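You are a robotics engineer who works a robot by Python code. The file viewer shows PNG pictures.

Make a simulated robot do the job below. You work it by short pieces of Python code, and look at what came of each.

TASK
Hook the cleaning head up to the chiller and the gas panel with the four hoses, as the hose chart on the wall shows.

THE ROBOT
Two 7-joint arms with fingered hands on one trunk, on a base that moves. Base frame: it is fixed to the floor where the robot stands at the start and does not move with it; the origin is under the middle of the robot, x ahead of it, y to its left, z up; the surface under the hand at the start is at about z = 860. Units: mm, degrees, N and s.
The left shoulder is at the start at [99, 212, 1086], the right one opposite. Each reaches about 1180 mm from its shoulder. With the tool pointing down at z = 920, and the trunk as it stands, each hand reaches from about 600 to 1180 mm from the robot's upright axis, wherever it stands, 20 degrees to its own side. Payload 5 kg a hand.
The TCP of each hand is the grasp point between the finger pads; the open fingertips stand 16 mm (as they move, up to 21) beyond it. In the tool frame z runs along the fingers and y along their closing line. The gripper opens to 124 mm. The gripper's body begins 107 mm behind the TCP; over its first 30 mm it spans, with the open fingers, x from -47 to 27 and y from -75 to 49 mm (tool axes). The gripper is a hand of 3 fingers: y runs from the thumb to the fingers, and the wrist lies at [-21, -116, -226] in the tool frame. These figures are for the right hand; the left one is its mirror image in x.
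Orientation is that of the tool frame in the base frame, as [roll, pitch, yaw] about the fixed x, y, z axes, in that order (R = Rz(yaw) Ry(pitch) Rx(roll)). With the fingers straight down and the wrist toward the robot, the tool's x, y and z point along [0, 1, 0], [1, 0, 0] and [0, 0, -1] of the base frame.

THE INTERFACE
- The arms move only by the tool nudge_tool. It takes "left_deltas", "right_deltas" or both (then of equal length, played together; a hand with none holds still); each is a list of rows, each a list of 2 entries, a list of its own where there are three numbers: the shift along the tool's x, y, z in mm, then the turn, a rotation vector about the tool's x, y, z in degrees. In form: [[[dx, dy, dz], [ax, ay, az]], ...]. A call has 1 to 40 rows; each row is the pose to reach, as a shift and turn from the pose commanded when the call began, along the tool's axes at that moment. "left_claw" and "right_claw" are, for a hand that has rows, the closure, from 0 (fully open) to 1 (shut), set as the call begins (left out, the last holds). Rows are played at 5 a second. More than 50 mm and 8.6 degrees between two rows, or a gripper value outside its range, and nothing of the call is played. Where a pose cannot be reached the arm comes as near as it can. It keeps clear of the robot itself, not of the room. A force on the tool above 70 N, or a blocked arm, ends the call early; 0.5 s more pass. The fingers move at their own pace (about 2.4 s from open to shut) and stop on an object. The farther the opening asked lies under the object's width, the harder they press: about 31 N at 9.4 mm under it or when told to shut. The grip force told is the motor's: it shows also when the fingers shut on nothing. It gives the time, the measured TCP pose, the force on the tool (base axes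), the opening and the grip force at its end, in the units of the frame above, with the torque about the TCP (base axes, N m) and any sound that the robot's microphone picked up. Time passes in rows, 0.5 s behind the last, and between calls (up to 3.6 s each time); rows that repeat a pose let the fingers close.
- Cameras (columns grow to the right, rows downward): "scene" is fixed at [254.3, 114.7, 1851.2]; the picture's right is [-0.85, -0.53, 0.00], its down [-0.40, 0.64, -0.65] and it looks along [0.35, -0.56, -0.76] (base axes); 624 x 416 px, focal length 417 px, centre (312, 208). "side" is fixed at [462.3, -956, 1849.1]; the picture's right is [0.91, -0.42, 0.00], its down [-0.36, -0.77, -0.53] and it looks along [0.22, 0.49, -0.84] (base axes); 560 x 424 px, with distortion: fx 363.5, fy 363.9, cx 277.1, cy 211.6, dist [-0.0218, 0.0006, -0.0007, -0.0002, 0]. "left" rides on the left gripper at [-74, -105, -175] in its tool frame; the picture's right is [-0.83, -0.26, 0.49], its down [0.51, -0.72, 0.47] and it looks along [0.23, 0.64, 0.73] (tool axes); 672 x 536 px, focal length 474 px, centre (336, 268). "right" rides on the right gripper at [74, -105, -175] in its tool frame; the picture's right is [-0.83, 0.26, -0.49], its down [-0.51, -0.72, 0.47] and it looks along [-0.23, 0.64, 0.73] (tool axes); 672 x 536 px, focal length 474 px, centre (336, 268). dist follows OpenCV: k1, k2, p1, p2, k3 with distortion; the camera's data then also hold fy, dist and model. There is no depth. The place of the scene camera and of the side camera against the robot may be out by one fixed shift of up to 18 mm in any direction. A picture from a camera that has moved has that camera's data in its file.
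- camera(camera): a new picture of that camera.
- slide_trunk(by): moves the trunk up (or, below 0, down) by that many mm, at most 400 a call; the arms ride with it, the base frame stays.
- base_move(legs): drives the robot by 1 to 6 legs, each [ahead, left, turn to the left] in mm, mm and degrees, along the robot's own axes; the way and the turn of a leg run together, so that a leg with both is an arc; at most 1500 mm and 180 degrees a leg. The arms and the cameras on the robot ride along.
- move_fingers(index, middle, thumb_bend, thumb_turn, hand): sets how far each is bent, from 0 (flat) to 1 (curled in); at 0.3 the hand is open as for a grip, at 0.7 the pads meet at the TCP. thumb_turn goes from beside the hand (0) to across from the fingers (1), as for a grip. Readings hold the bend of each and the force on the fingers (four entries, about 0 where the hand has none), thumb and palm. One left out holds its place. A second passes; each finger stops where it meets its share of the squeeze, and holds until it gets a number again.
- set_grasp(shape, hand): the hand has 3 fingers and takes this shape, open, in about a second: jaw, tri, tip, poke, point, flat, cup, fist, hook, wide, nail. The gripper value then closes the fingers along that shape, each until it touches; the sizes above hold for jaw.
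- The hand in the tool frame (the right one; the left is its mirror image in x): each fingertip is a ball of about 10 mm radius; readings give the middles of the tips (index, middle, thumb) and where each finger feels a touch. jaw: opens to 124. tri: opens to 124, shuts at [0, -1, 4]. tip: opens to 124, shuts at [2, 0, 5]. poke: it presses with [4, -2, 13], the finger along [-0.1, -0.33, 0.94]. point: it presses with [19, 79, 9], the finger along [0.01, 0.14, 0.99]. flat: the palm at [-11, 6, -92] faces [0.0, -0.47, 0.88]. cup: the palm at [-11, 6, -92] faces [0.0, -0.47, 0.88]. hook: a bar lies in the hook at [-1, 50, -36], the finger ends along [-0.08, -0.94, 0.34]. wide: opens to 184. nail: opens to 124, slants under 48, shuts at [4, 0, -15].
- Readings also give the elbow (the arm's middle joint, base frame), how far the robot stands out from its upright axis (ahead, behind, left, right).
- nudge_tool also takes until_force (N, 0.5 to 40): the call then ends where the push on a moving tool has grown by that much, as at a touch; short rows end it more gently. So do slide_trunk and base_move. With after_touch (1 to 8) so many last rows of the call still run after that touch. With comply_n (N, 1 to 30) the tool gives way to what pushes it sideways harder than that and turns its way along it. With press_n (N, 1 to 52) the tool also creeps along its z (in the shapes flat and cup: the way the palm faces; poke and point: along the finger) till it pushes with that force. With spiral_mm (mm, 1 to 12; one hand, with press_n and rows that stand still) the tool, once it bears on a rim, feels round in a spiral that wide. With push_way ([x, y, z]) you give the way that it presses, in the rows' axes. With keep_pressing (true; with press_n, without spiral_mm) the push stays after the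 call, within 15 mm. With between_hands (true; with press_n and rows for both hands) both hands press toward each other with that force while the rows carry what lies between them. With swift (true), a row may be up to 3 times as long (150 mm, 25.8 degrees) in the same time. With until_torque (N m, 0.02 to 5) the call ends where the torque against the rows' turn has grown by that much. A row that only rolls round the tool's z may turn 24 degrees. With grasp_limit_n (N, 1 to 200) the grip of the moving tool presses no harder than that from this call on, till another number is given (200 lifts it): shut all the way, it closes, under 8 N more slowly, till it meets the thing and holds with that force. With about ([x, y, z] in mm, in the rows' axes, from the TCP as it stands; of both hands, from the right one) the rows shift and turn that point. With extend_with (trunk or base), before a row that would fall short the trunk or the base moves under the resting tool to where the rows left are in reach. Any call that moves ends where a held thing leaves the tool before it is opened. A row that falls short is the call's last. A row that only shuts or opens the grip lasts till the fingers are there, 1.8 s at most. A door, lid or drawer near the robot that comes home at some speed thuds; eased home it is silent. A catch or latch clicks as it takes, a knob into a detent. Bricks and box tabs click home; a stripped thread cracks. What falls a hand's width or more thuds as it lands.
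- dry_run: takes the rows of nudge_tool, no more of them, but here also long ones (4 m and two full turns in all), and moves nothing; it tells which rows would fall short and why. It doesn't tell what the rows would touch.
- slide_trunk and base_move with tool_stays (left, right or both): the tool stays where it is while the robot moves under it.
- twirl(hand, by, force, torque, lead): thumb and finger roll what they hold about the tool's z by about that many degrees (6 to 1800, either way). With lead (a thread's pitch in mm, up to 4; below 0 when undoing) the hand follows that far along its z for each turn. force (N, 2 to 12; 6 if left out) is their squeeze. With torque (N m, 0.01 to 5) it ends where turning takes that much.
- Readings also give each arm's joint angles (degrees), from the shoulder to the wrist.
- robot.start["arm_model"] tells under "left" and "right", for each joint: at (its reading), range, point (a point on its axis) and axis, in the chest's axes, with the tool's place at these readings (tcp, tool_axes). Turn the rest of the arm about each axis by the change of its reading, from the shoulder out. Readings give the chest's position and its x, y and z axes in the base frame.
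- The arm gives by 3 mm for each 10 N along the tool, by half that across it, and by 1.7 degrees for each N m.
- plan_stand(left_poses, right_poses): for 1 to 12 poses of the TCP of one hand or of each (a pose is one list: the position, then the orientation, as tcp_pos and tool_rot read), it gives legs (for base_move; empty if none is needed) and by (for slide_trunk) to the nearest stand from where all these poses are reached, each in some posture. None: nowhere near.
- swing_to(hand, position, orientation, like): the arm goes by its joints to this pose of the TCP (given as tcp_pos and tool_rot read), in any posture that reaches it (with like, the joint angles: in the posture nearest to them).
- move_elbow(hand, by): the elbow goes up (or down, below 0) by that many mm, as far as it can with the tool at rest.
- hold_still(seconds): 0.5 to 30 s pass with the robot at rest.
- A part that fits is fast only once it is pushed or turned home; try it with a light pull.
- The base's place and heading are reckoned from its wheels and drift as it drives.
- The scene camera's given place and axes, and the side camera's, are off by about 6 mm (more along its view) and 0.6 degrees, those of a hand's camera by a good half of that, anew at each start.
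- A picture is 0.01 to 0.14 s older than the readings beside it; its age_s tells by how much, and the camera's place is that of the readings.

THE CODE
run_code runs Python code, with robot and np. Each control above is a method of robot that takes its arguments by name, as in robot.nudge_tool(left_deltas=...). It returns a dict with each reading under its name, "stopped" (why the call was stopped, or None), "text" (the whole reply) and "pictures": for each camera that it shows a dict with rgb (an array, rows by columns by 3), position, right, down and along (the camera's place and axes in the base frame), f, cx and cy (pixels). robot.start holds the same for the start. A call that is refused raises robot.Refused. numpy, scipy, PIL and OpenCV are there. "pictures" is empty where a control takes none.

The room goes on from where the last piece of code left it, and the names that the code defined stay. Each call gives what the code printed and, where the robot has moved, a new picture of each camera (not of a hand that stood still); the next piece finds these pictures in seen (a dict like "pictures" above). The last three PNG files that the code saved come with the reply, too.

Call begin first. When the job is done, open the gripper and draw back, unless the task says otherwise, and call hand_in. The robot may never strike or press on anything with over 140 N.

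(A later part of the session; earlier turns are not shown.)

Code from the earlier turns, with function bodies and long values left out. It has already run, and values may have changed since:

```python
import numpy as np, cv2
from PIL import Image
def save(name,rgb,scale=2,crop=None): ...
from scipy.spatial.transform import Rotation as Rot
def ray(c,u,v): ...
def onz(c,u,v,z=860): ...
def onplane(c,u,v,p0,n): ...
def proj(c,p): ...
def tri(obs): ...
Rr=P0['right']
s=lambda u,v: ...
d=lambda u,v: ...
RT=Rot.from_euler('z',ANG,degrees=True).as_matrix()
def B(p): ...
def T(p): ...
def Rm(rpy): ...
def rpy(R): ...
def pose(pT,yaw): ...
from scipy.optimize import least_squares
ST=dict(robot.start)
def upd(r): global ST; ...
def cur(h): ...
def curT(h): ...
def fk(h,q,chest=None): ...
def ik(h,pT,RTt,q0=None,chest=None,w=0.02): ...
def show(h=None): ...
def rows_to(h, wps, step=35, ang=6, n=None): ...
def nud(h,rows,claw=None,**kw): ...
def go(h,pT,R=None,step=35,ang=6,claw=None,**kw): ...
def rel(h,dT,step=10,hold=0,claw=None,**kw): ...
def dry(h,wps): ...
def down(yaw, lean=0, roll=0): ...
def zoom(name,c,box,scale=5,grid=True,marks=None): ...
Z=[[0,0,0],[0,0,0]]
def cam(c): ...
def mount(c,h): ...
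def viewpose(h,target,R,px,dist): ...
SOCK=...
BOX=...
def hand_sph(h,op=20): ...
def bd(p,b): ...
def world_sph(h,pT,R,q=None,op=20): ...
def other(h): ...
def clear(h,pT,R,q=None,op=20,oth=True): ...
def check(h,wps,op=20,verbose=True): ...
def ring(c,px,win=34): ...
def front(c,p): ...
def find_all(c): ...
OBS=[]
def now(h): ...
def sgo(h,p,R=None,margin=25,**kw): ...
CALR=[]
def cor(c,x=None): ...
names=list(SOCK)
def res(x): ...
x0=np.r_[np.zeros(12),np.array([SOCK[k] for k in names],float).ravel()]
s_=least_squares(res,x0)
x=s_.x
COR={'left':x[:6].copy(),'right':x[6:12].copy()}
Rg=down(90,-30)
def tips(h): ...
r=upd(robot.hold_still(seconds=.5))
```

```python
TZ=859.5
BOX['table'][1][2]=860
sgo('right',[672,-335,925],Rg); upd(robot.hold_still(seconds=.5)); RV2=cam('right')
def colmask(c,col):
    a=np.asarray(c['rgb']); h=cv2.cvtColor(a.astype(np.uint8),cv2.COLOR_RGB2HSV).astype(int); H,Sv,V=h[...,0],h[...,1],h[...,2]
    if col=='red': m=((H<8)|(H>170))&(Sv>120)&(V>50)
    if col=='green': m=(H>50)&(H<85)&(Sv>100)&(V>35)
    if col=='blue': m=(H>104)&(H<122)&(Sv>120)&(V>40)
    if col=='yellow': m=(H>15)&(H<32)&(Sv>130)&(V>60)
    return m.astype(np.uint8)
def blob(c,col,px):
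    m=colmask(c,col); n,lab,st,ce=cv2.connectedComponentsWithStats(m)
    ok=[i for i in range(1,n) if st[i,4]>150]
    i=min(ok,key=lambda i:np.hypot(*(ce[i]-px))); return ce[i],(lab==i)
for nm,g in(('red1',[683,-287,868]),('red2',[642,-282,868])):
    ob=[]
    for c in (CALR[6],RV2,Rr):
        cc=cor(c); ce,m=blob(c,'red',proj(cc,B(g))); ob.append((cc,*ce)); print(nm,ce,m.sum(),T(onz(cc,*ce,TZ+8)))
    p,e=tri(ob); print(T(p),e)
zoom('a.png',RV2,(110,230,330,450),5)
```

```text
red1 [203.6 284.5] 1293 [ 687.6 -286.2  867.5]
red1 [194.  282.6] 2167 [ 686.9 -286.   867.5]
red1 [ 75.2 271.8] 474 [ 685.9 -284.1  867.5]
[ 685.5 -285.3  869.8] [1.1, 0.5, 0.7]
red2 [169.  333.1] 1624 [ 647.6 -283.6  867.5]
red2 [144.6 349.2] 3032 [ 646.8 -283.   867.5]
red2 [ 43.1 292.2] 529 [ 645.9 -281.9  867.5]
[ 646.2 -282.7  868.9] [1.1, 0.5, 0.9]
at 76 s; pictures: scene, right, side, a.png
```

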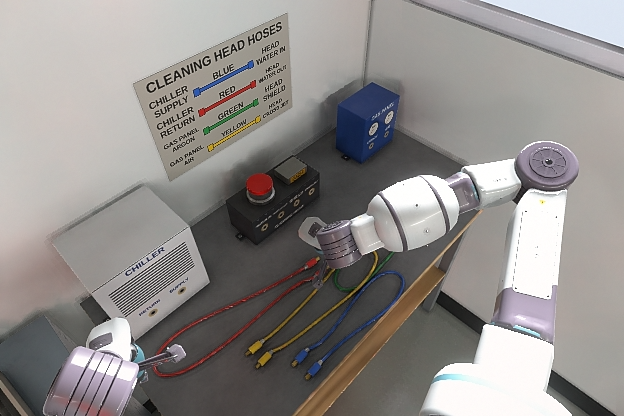

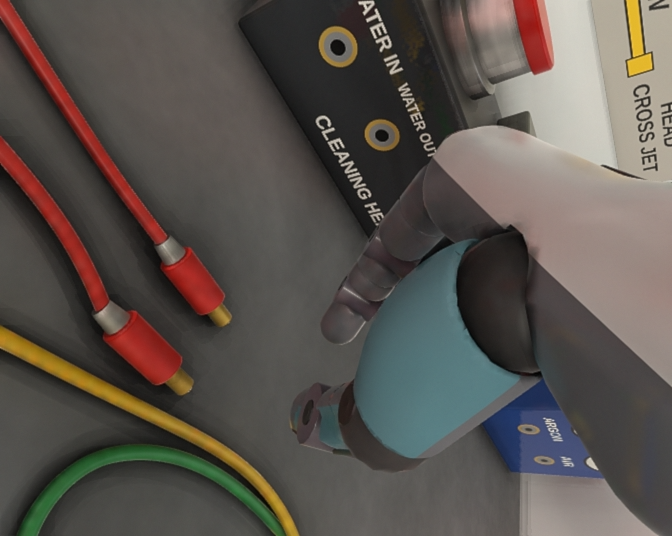

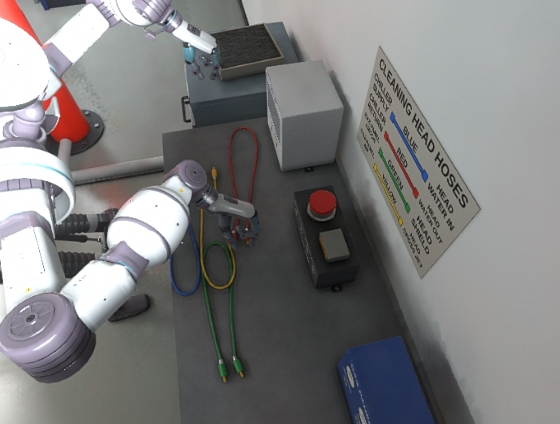

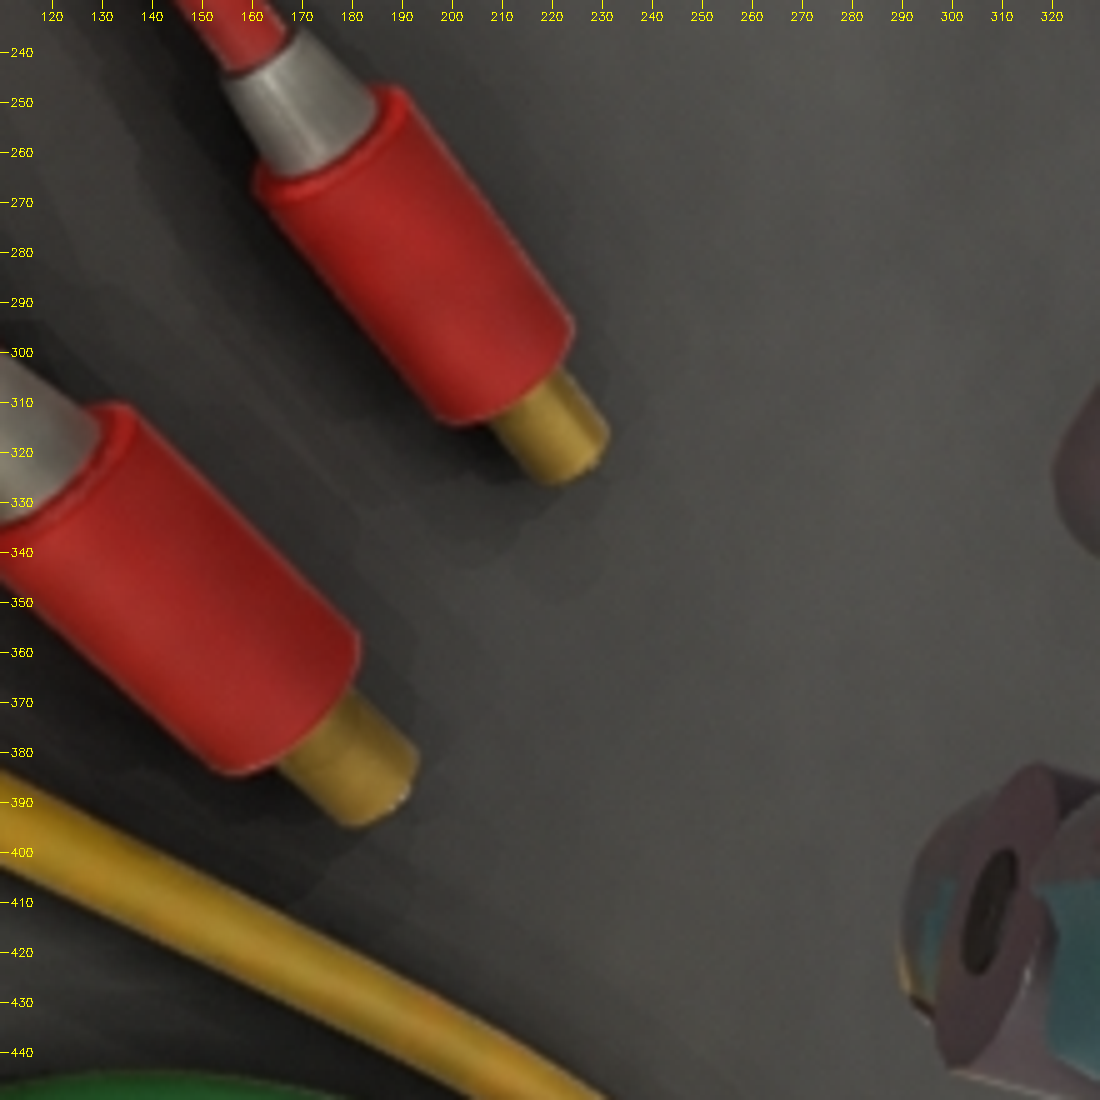

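```python
from scipy.spatial import ConvexHull
def projN(c,P):
    q=(RT@np.asarray(P,float).T).T-c['position']; z=q@c['along']
    return np.c_[c['cx']+c['f']*(q@c['right'])/z,c['cy']+c['f']*(q@c['down'])/z]
def axis(yaw,pitch): 
    y,p=np.radians([yaw,pitch]); return np.array([np.cos(p)*np.cos(y),np.cos(p)*np.sin(y),np.sin(p)])
def circ(p,a,r,n=32):
    e1=np.cross(a,[0,0,1.]); e1/=np.linalg.norm(e1); e2=np.cross(a,e1); t=np.linspace(0,2*np.pi,n,endpoint=False)
    return p+r*(np.outer(np.cos(t),e1)+np.outer(np.sin(t),e2))
def cyl2d(c,p,a,s0,s1,r0,r1=None):
    P=projN(c,np.vstack([circ(p+a*s0,a,r0),circ(p+a*s1,a,r1 or r0)])); return P
def sdist(P,pts):
    eq=ConvexHull(P).equations; return (pts@eq[:,:2].T+eq[:,2]).max(1)
LB,RB,LN=30.,8.,12.
RN={'red':4.5,'blue':4.5,'green':3.5,'yellow':3.5}
def edgepts(m):
    M=cv2.resize(cv2.GaussianBlur(m.astype(np.float32),(0,0),0.7),None,fx=4,fy=4,interpolation=cv2.INTER_LINEAR)>0.5
    cs,_=cv2.findContours(M.astype(np.uint8),cv2.RETR_EXTERNAL,cv2.CHAIN_APPROX_NONE)
    cn=max(cs,key=len)[:,0,:].astype(float); return ((cn+.5)/4-.5)[::3]
def overlay(name,c,plugs,col='red',scale=6,half=70,ctr=None,marks=None,ret=False):
    cc=cor(c); ctr=projN(cc,[plugs[0][0]])[0] if ctr is None else ctr
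    x0,y0=int(ctr[0])-half,int(ctr[1])-half
    zoom(name,c,(x0,y0,x0+2*half,y0+2*half),scale,marks=marks); a=np.array(Image.open(name))
    for p,ax in plugs:
        for s0,s1,r0,r1 in((-LB/2,LB/2,RB,RB),(LB/2,LB/2+LN,RN[col],RN[col]),(-LB/2-10,-LB/2,4.5,6)):
            P=cyl2d(cc,p,ax,s0,s1,r0,r1); P=P[ConvexHull(P).vertices]
            cv2.polylines(a,[((P-[x0,y0]+.5)*scale).astype(np.int32)],True,(0,255,255),1,cv2.LINE_AA)
    Image.fromarray(a).save(name)
    if ret: return a
def fit_table(cs,col,g,yaw,free=False):
    data=[]
    for c in cs:
        cc=cor(c); ce,m=blob(c,col,projN(cc,[[g[0],g[1],TZ+8]])[0]); data.append((cc,edgepts(m)))
    def f(x):
        L_,r_=(x[3],x[4]) if free else (LB,RB)
        return np.concatenate([sdist(cyl2d(cc,np.array([x[0],x[1],TZ+r_]),axis(x[2],0),-L_/2,L_/2,r_),pts) for cc,pts in data])
    x0=[g[0],g[1],yaw]+([LB,RB] if free else [])
    s=least_squares(f,x0,loss='soft_l1',f_scale=1.5,diff_step=None); s=least_squares(f,s.x,loss='cauchy',f_scale=.6)
    return s.x,float(np.median(np.abs(s.fun)))
for g in([686,-286],[646,-283]):
    for c in(CALR[6],RV2): print(fit_table([c],'red',g,-90,True))
x1,_=fit_table([RV2],'red',[686,-286],-90); x2,_=fit_table([RV2],'red',[646,-283],-90); print(x1,x2)
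overlay('a.png',RV2,[(np.r_[x[:2],TZ+8],axis(x[2],0)) for x in(x1,x2)],half=100,scale=5,ctr=(165,315))
```

```text
(array([ 687.5, -286.7,  -95.9,   29.8,    8.3]), 0.15383797438752822)
(array([ 687.1, -285.3,  -97.2,   28.5,    8. ]), 0.2786932179027346)
(array([ 647.5, -283.9,  -93.1,   29.8,    8.4]), 0.18679186029083894)
(array([ 646.9, -282.2,  -93.4,   28.5,    8.1]), 0.18037871870443212)
[ 687.2 -284.6  -97.1] [ 647.  -282.   -93.5]
at 76 s; pictures: a.png
```

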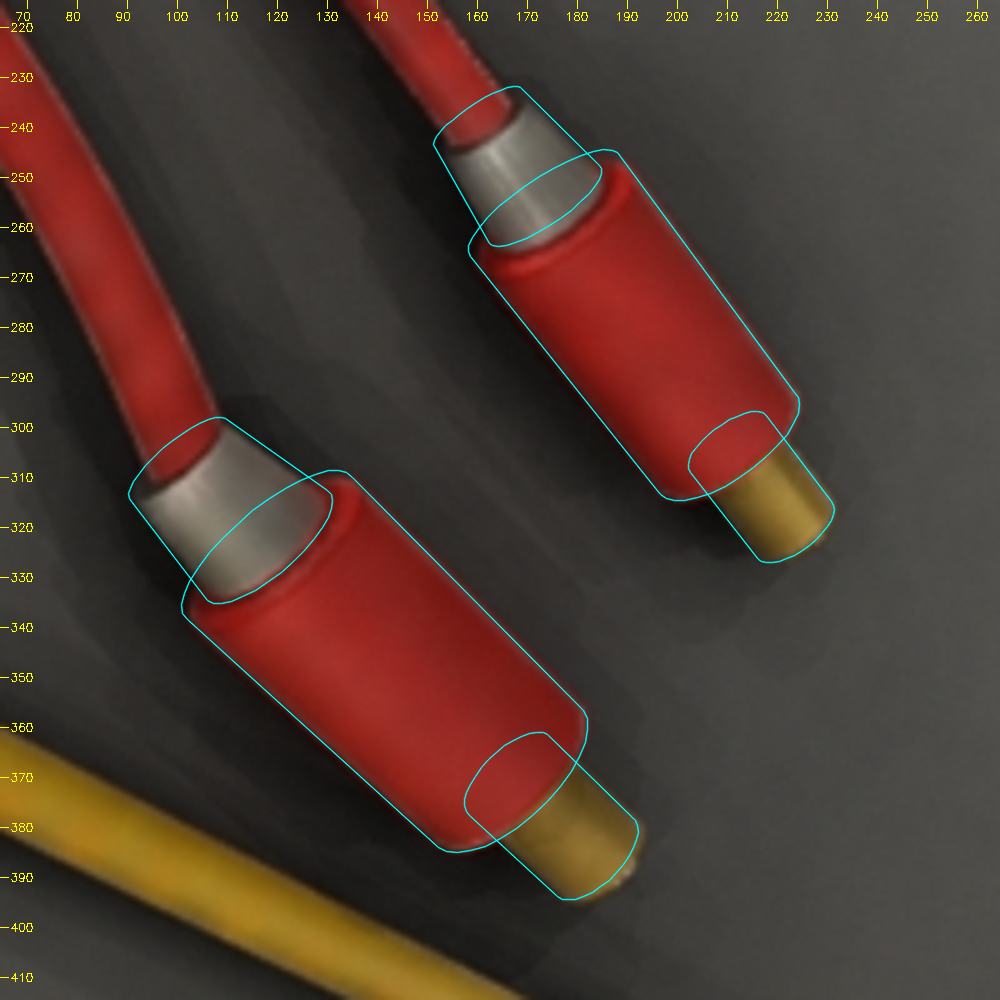

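```python
def grasp_pose(h,x,lean=30,back=2.5,roll=-3,side=0):
    # x=(u,v,yaw of the plug's tip); returns TCP pose with the tips' middle 12.5 mm over the table
    a=axis(x[2],0)
    R=down(x[2]+180,-lean,roll) if h=='right' else down(x[2],lean,roll)
    ft=np.array(ST[h+'_fingertips']); mid=(ft[0]+ft[2])/2
    n=R[:,1].copy(); n[2]=0
    c=np.array([x[0],x[1],TZ+12.5])-a*back+n*side
    return c-R@mid,R
def fine(h,p,R,tol=0.5,n=3):
    for i in range(n):
        pc,Rc=curT(h); e=np.array(p)-pc; ea=np.degrees(np.linalg.norm(Rot.from_matrix(Rc.T@R).as_rotvec()))
        if np.linalg.norm(e)<tol and ea<0.4: break
        rows=rows_to(h,[(p,R)],5,2); nud(h,rows+[rows[-1]])
    return curT(h)[0]-p
xr1=np.array([687.2,-285.3,-96.7])
pg,Rg=grasp_pose('right',xr1,side=1.5)
print(pg)
sgo('right',pg+[0,0,25],Rg,margin=10); print(fine('right',pg+[0,0,25],Rg))
r=rel('right',[0,0,-28],step=2,until_force=2.5)
show('right'); print(tips('right'),r.get('right_touch'))
c=cam('right'); zoom('a.png',c,(230,260,400,460),5)
```

```text
[ 690.3 -281.1  875.8]
[1.3 1.4 0.3]
STOPPED: stopped in row 13 (right hand): the force on the tool changed by as much as was asked; the commanded pose now lies on the row's line, as far along as the tool got
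right T [ 691.4 -280.4  879. ] rpyT [176.8  29.9  83.3] F [ 0.5 -0.4  0.3] w 24.3 gf 0.1 q [ -1.4 121.5  25.  133.3  52.4 -83.7  81.1] elb [ 412.9 -533.2 1283.8]
[[ 713.8 -283.9  875.1]
 [ 686.3 -262.1  934.6]
 [ 668.1 -280.5  874.5]] None
at 82 s; pictures: scene, right, side, a.png
```

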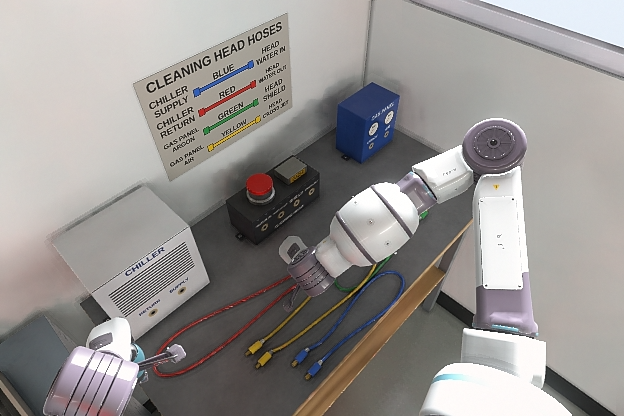

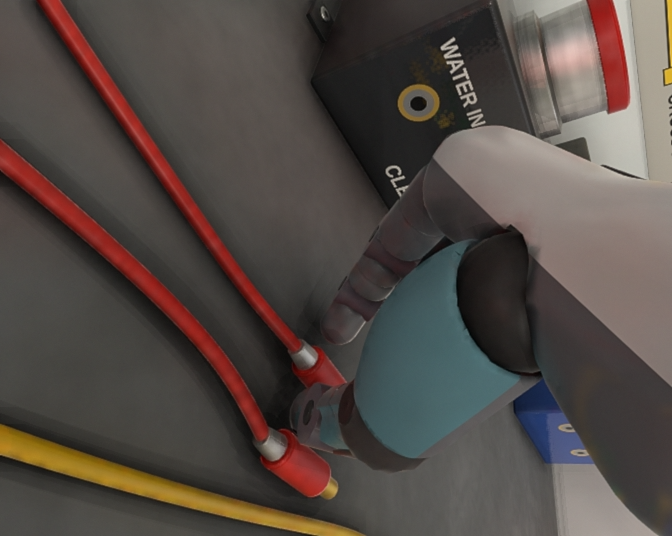

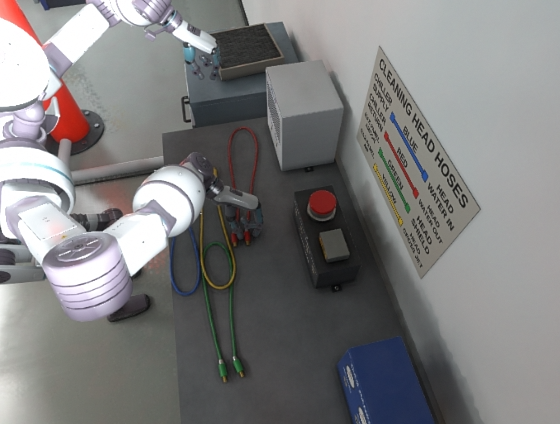

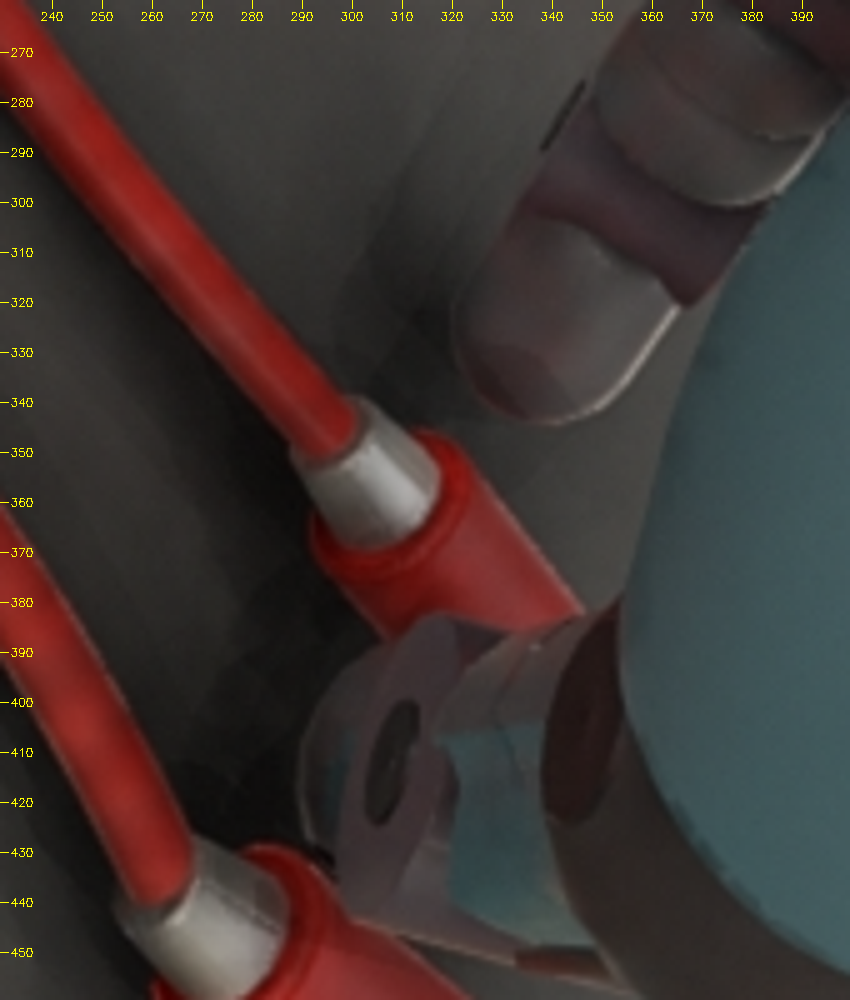

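```python
r=rel('right',[0,0,-6],step=0.7,until_force=3)
show('right'); print(tips('right'),r.get('right_touch'),r['right_finger forces'],r['right_fingertips'])
r=upd(robot.hold_still(seconds=.5)); show('right'); print(tips('right'),r.get('right_touch'),r['right_finger forces'])
```

```text
STOPPED: stopped in row 3 (right hand): the force on the tool changed by as much as was asked; the commanded pose now lies on the row's line, as far along as the tool got
right T [ 691.8 -280.8  878.8] rpyT [176.8  29.9  83.3] F [0.2 1.  0. ] w 26.0 gf 0.0 q [ -1.4 121.5  24.9 133.2  52.3 -83.6  81. ] elb [ 412.9 -533.2 1283.8]
[[ 714.2 -284.3  874.9]
 [ 686.7 -262.5  934.4]
 [ 668.5 -280.9  874.3]] None [0.1, 0.0, 0.0, 0.1, 0.2, 0.0] [[1.2, 22.4, 5.1], [-12.5, -4.0, -57.3], [-0.2, -23.4, 4.0]]
right T [ 691.7 -280.6  878.9] rpyT [176.8  29.9  83.3] F [-0.4  0.   0. ] w 25.4 gf 0.2 q [ -1.4 121.5  24.9 133.2  52.3 -83.7  81. ] elb [ 412.9 -533.2 1283.8]
[[ 714.1 -284.1  875. ]
 [ 686.7 -262.3  934.5]
 [ 668.4 -280.7  874.4]] None [0.1, 0.1, 0.1, 0.0, 0.1, 0.0]
at 84 s; pictures: scene, side
```

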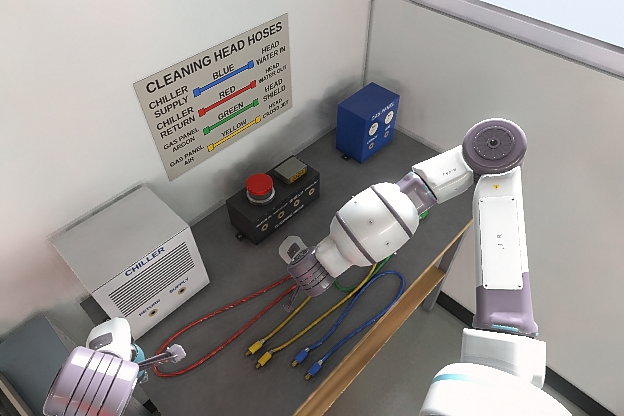

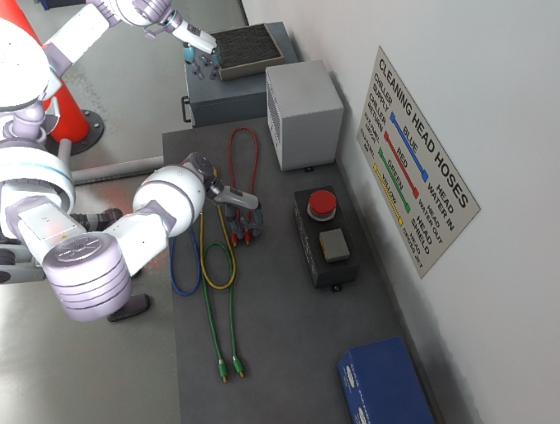

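```python
r=rel('right',[0,0,-1.2],step=0.6,hold=2)
show('right'); print(tips('right'),r.get('right_touch'),r['right_finger forces'],r['right_fingertips'])
r=rel('right',[0,0,1.0],step=1,hold=1)
cands=[]
for R in (down(20,0,-20),down(0,0,-25),down(30,0,-25),down(10,-20,-25)):
    p=viewpose('left',[687,-285,870],R,(470,230),330); check('left',[(p,R)]); cands.append((p,R))
```

```text
right T [ 690.2 -279.6  877.7] rpyT [176.8  29.9  83.3] F [0.3 0.7 3.2] w 25.4 gf 0.2 q [ -1.4 121.5  24.9 133.4  52.3 -83.7  81.2] elb [ 412.9 -533.2 1283.8]
[[ 712.6 -283.1  873.8]
 [ 685.1 -261.3  933.3]
 [ 668.8 -278.9  873.6]] [None, None, [3.2, -26.9, 16.1]] [0.1, 0.0, 0.0, 0.0, 2.4, 0.1] [[1.2, 22.4, 5.1], [-12.5, -4.0, -57.3], [0.5, -21.5, 3.3]]
[ 730.1 -145.3  922.1] ikerr 0.0 q [111.  14. -72.  96.  82. -48.  -6.] [(25, 'f', 'other-p'), (41, 'p', 'other-p'), (41, 'f', 'table')]
[ 775.3 -164.4  911.7] ikerr 0.0 q [105.   4. -62.  75. 104. -62. -46.] [(-13, 'w', 'chiller'), (21, 'p', 'chiller'), (24, 'fore', 'cab')]
[ 703.2 -136.4  911.7] ikerr 0.0 q [111.  19. -77. 107.  62. -41.  19.] [(25, 'f', 'other-p'), (30, 'f', 'table'), (39, 'p', 'other-p')]
[ 761.8 -149.4  879. ] ikerr 0.0 q [101.   6. -61.  75. 105. -61. -28.] [(-17, 'fore', 'cab'), (-16, 'w', 'chiller'), (-2, 'f', 'table')]
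at 86 s; pictures: scene, side
```

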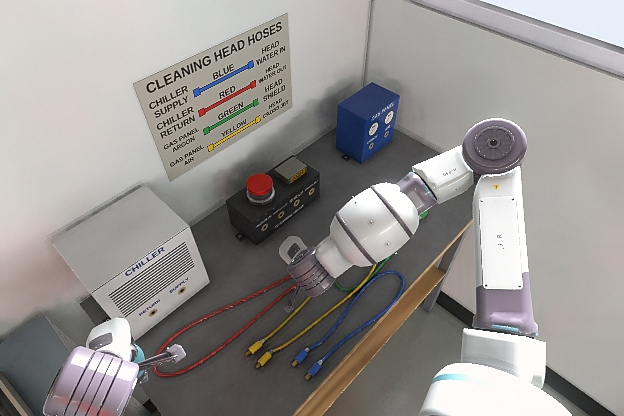

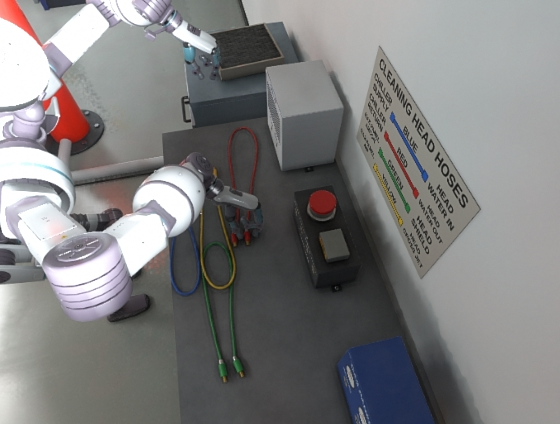

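```python
R=down(22,0,-25); p=viewpose('left',[687,-285,870],R,(470,230),400); check('left',[(p+[0,0,60],R),(p,R)])
sgo('left',p+[0,0,60],R); sgo('left',p,R)
upd(robot.hold_still(seconds=.5))
c=cam('left'); overlay('a.png',c,[(np.r_[xr1[:2],TZ+8],axis(xr1[2],0))],half=60,scale=7)
r=nud('right',[Z]*6,claw=1.0,grasp_limit_n=12)
show('right'); print(tips('right'),r.get('right_touch'),r['right_finger forces'],r['right_fingertips'])
c=cam('left'); overlay('b.png',c,[(np.r_[xr1[:2],TZ+8],axis(xr1[2],0))],half=60,scale=7)
```

```text
[ 703.3  -81.9 1004.8] ikerr 0.0 q [113.  22. -66. 105.  85. -49.  -2.] [(75, 'f', 'other-w'), (78, 'p', 'other-w'), (78, 'f', 'other-cam')]
[703.3 -81.9 944.8] ikerr 0.0 q [108.  23. -68. 106.  82. -46.  -4.] [(63, 'f', 'table'), (71, 'fore', 'cab'), (71, 'f', 'other-cam')]
right T [ 690.7 -279.7  878. ] rpyT [176.8  29.9  83.3] F [-0.6 -0.1  1.2] w 8.2 gf 12.4 q [ -1.3 121.5  25.  133.4  52.3 -83.7  81.1] elb [ 411.5 -532.1 1285.2]
[[ 704.2 -281.   872.9]
 [ 686.5 -255.2  944.3]
 [ 674.5 -280.2  874.8]] [[3.0, 7.1, 7.1], None, [1.7, -7.7, 5.9]] [10.8, 0.0, 0.0, 0.1, 10.9, 0.0] [[2.8, 13.3, 5.0], [-12.4, -3.2, -69.6], [-0.5, -16.2, 3.1]]
at 93 s; pictures: scene, right, left, side, a.png, b.png
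```

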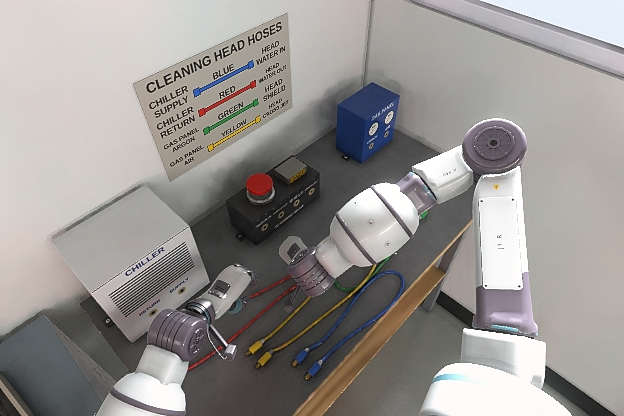

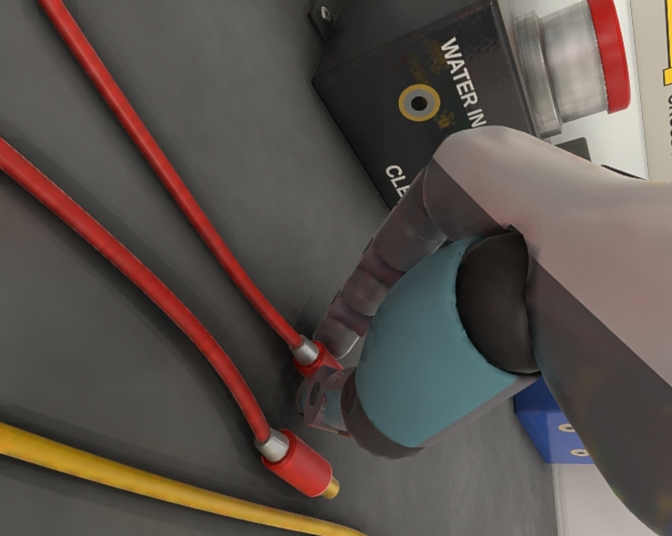

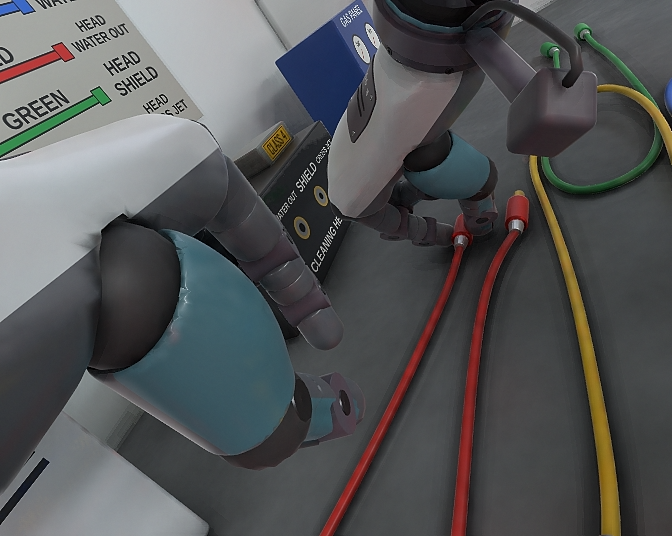

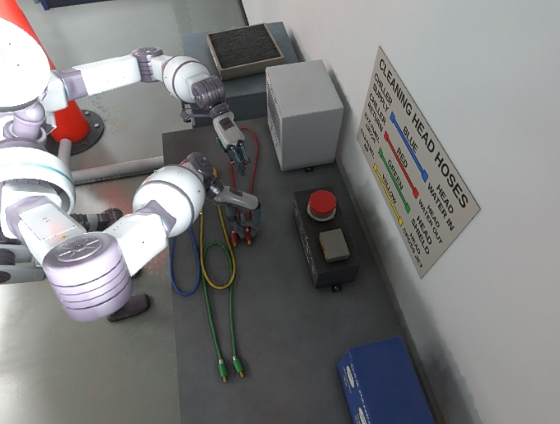

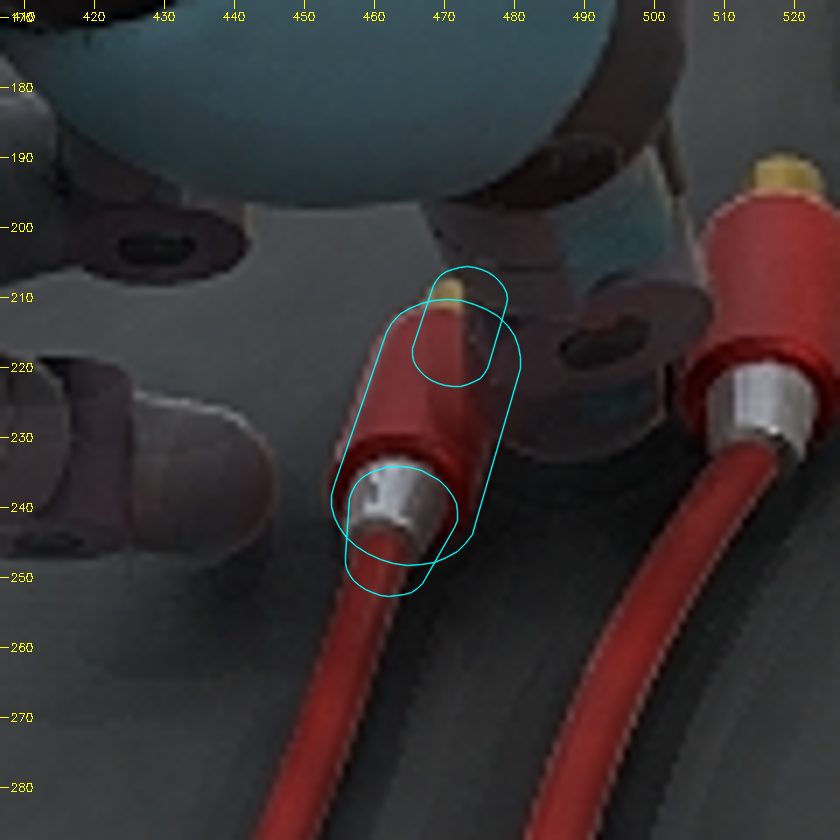

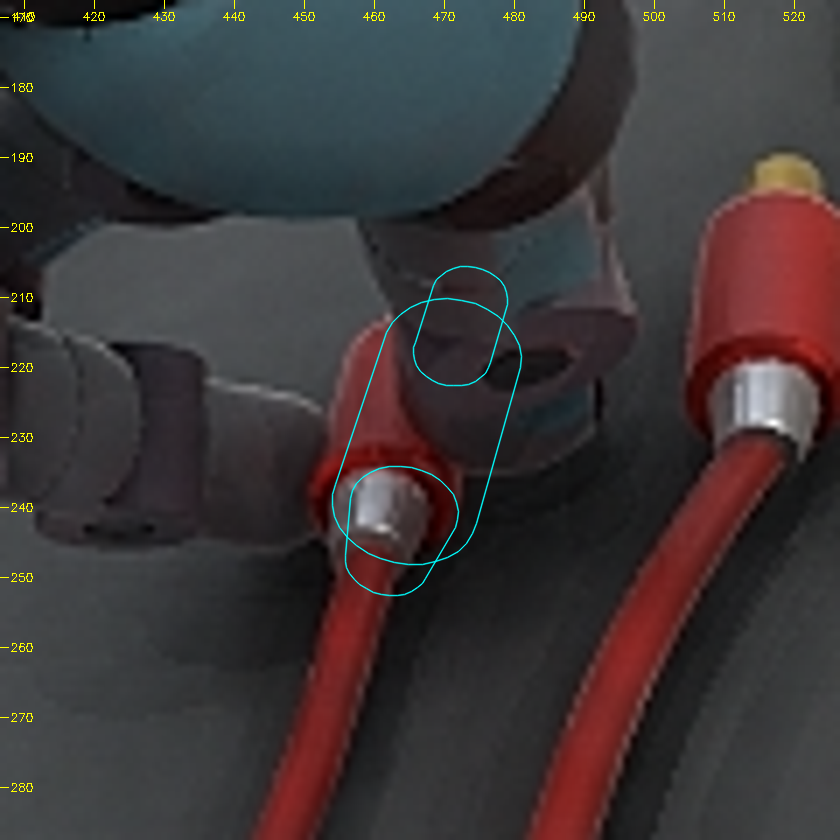

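```python
def grip(h): print('w',ST[h+'_width'],'gf',ST[h+'_gripper_force'],'touch',LAST.get(h+'_touch'),'ff',ST[h+'_finger forces'],'tips',ST[h+'_fingertips'])
LAST={}
def upd(r):
    global LAST
    for k,v in r.items():
        if k!='pictures': ST[k]=v
    LAST=r
    return r
rel('right',[0,0,8],step=2,hold=1); grip('right')
nud('right',[Z]*6,claw=1.0,grasp_limit_n=22); grip('right')
nud('right',[Z]*6,claw=1.0,grasp_limit_n=31); grip('right')
upd(robot.hold_still(seconds=2)); grip('right'); show('right')
c=cam('left'); overlay('b.png',c,[(np.r_[xr1[:2],TZ+16],axis(xr1[2],0))],half=60,scale=7)
```

```text
w 8.2 gf 12.1 touch [[4.4, 6.9, 7.7], None, [1.5, -8.1, 5.2]] ff [10.2, 0.1, 0.1, 0.0, 10.4, 0.1] tips [[2.8, 13.3, 5.0], [-12.4, -3.2, -69.6], [-0.5, -16.2, 3.1]]
STOPPED: stopped in row 6 (right hand): the held thing left the tool; the commanded pose is now the measured one
w 0.5 gf 10.1 touch None ff [0.0, 0.1, 0.0, 0.0, 0.0, 0.0] tips [[3.5, 7.3, 4.8], [-13.1, -3.3, -61.8], [-1.5, -8.5, 3.0]]
w 0.0 gf 13.1 touch None ff [0.0, 0.0, 0.0, 0.0, 0.0, 0.0] tips [[3.5, 7.3, 4.8], [-14.4, -4.4, -65.8], [-1.8, -6.4, 2.3]]
w 0.0 gf 20.3 touch None ff [0.0, 0.0, 0.0, 0.1, 0.0, 0.0] tips [[3.6, 3.0, 4.1], [-14.4, -4.4, -65.8], [-8.1, -4.0, 1.2]]
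right T [ 690.7 -279.8  885.7] rpyT [176.8  29.9  83.3] F [ 0.  -0.5  0.1] w 0.0 gf 20.3 q [ -0.1 121.3  25.1 133.4  53.3 -84.   80.2] elb [ 410.7 -534.  1285. ]
at 100 s; pictures: scene, right, side, b.png
```

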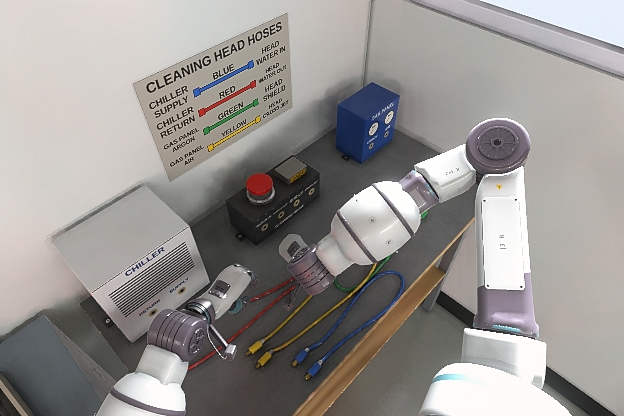

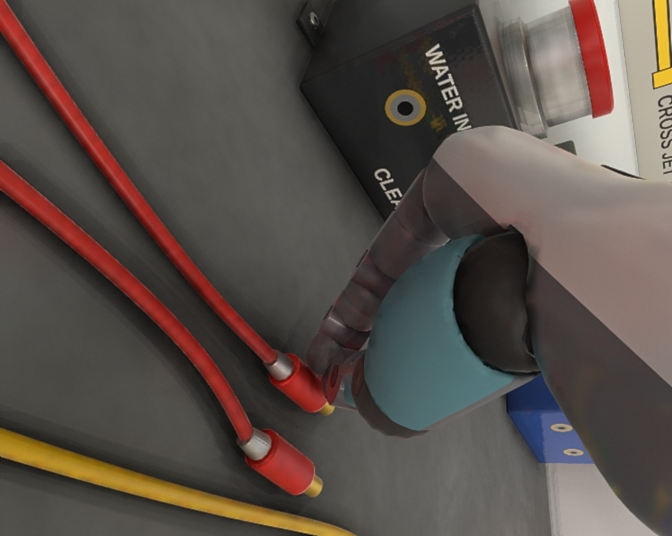

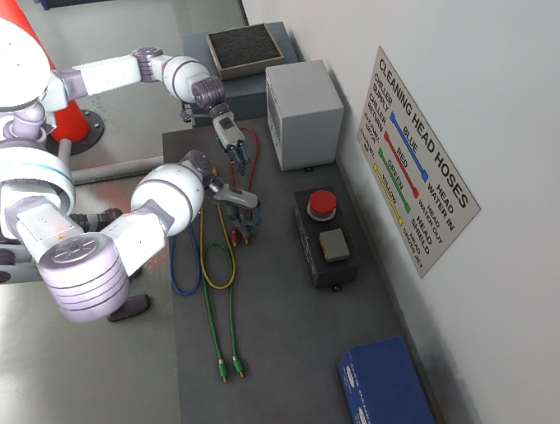

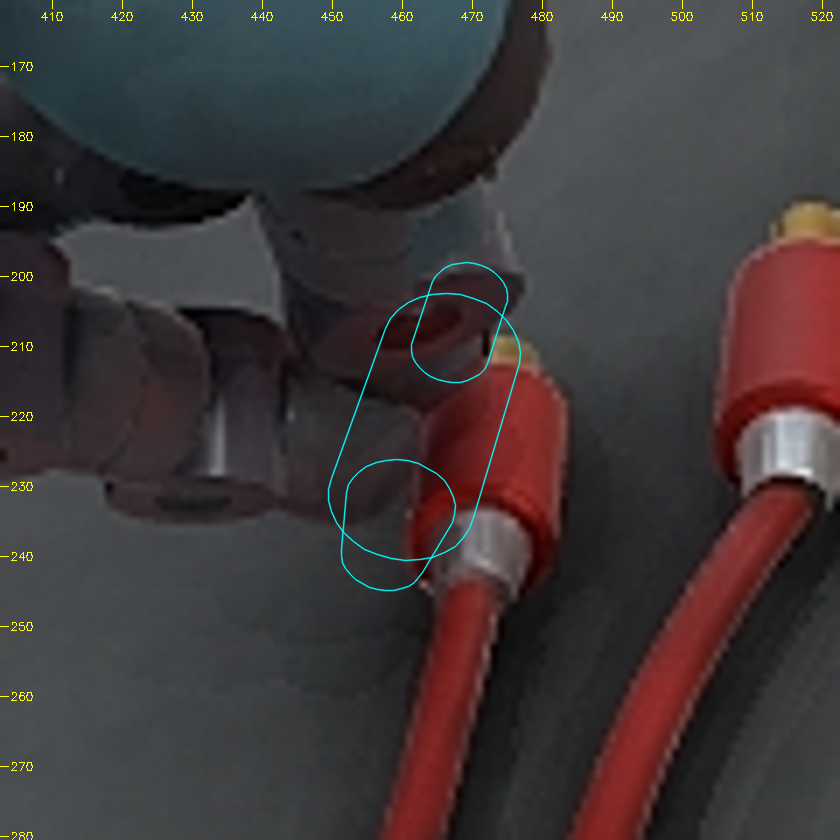

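```python
nud('right',[Z]*3,claw=0.85,grasp_limit_n=12)
rel('right',[0,0,50])
sgo('right',[680,-270,945],down(90,20))
ims=[]
for sh in ['tip','nail','jaw','tri']:
    upd(robot.set_grasp(shape=sh,hand='right'))
    nud('right',[Z]*9,claw=0.87); print(sh,ST['right_fingertips'],ST['right_bend'],ST['right_width'])
    c=cam('left'); ctr=projN(cor(c),[curT('right')[0]])[0]
    zoom('t.png',c,(ctr[0]-90,ctr[1]-110,ctr[0]+90,ctr[1]+40),4,marks=list(projN(cor(c),tips('right'))))
    ims.append(np.array(Image.open('t.png')))
import os; os.remove('t.png')
a=np.vstack([np.hstack(ims[:2]),np.hstack(ims[2:])]); a=(255*(a/255.)**0.7).astype(np.uint8)
save('a.png',a,1)
```

```text
tip [[2.2, 18.8, 5.5], [-11.9, -4.9, -56.9], [0.1, -19.4, 4.1]] [0.64, 0.93, 0.65, 1.0] 16.3
nail [[5.1, 18.2, -14.8], [-12.9, -5.2, -57.4], [3.6, -19.2, -17.4]] [0.73, 0.93, 0.5, 1.0] 16.7
jaw [[9.2, 17.2, 4.8], [-16.7, 18.7, 5.4], [-0.4, -19.4, 4.0]] [0.65, 0.65, 0.65, 1.0] 15.3
tri [[12.7, 17.8, 5.0], [-12.0, 17.5, 5.2], [0.0, -19.2, 4.0]] [0.65, 0.65, 0.65, 1.0] 14.6
at 124 s; pictures: scene, right, side, a.png
```

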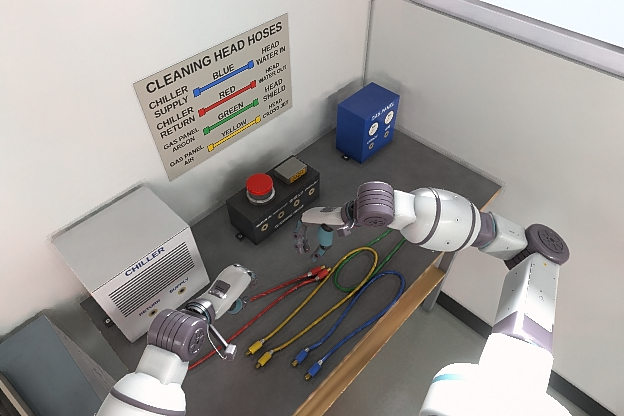

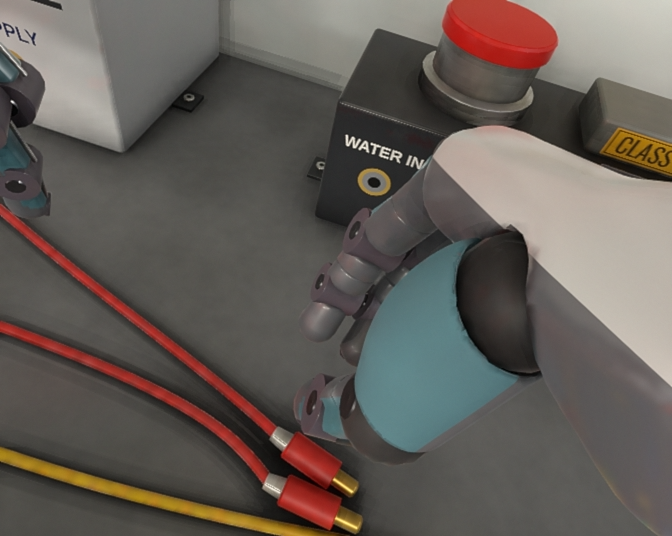

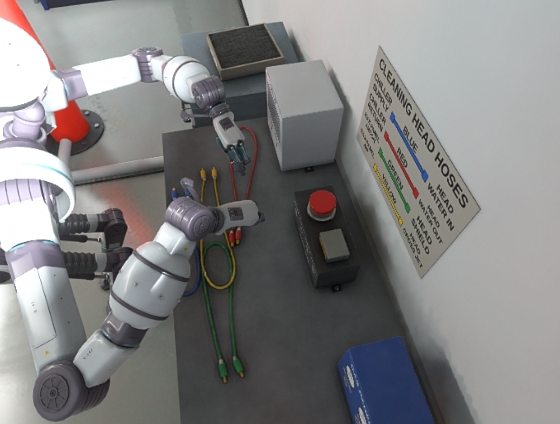

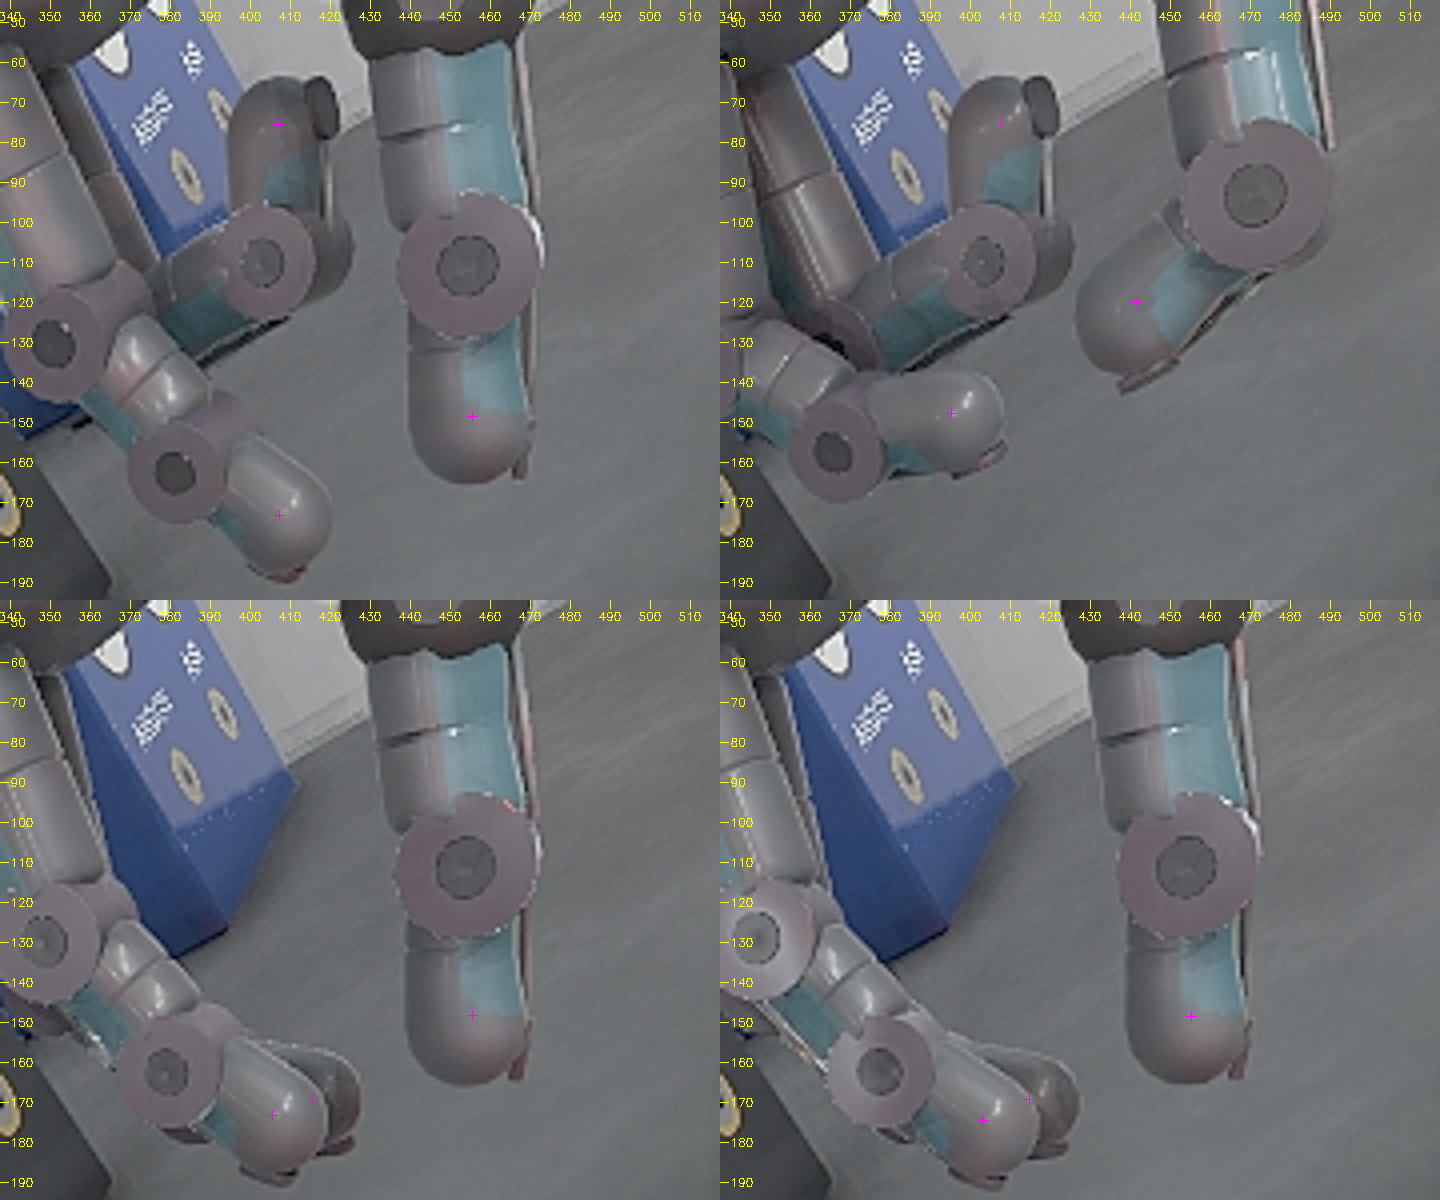

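```python
upd(robot.set_grasp(shape='tip',hand='right')); nud('right',[Z]*8,claw=0.8)
sgo('right',[660,-345,940],down(90,-10)); upd(robot.hold_still(seconds=.5)); c=cam('right')
zoom('a.png',c,(60,220,300,420),5)
print(ST['right_fingertips']); show('right')
```

```text
[[1.6, 21.7, 4.7], [-12.9, -3.6, -57.2], [-0.6, -23.1, 4.5]]
right T [ 659.3 -344.6  940.3] rpyT [-179.9   10.3   89.9] F [ 0.6  0.4 -0.4] w 24.2 gf 0.0 q [ 17.8  82.4  33.  133.2  60.4 -89.   45.5] elb [ 265.1 -646.4 1044.1]
at 131 s; pictures: scene, right, side, a.png
```

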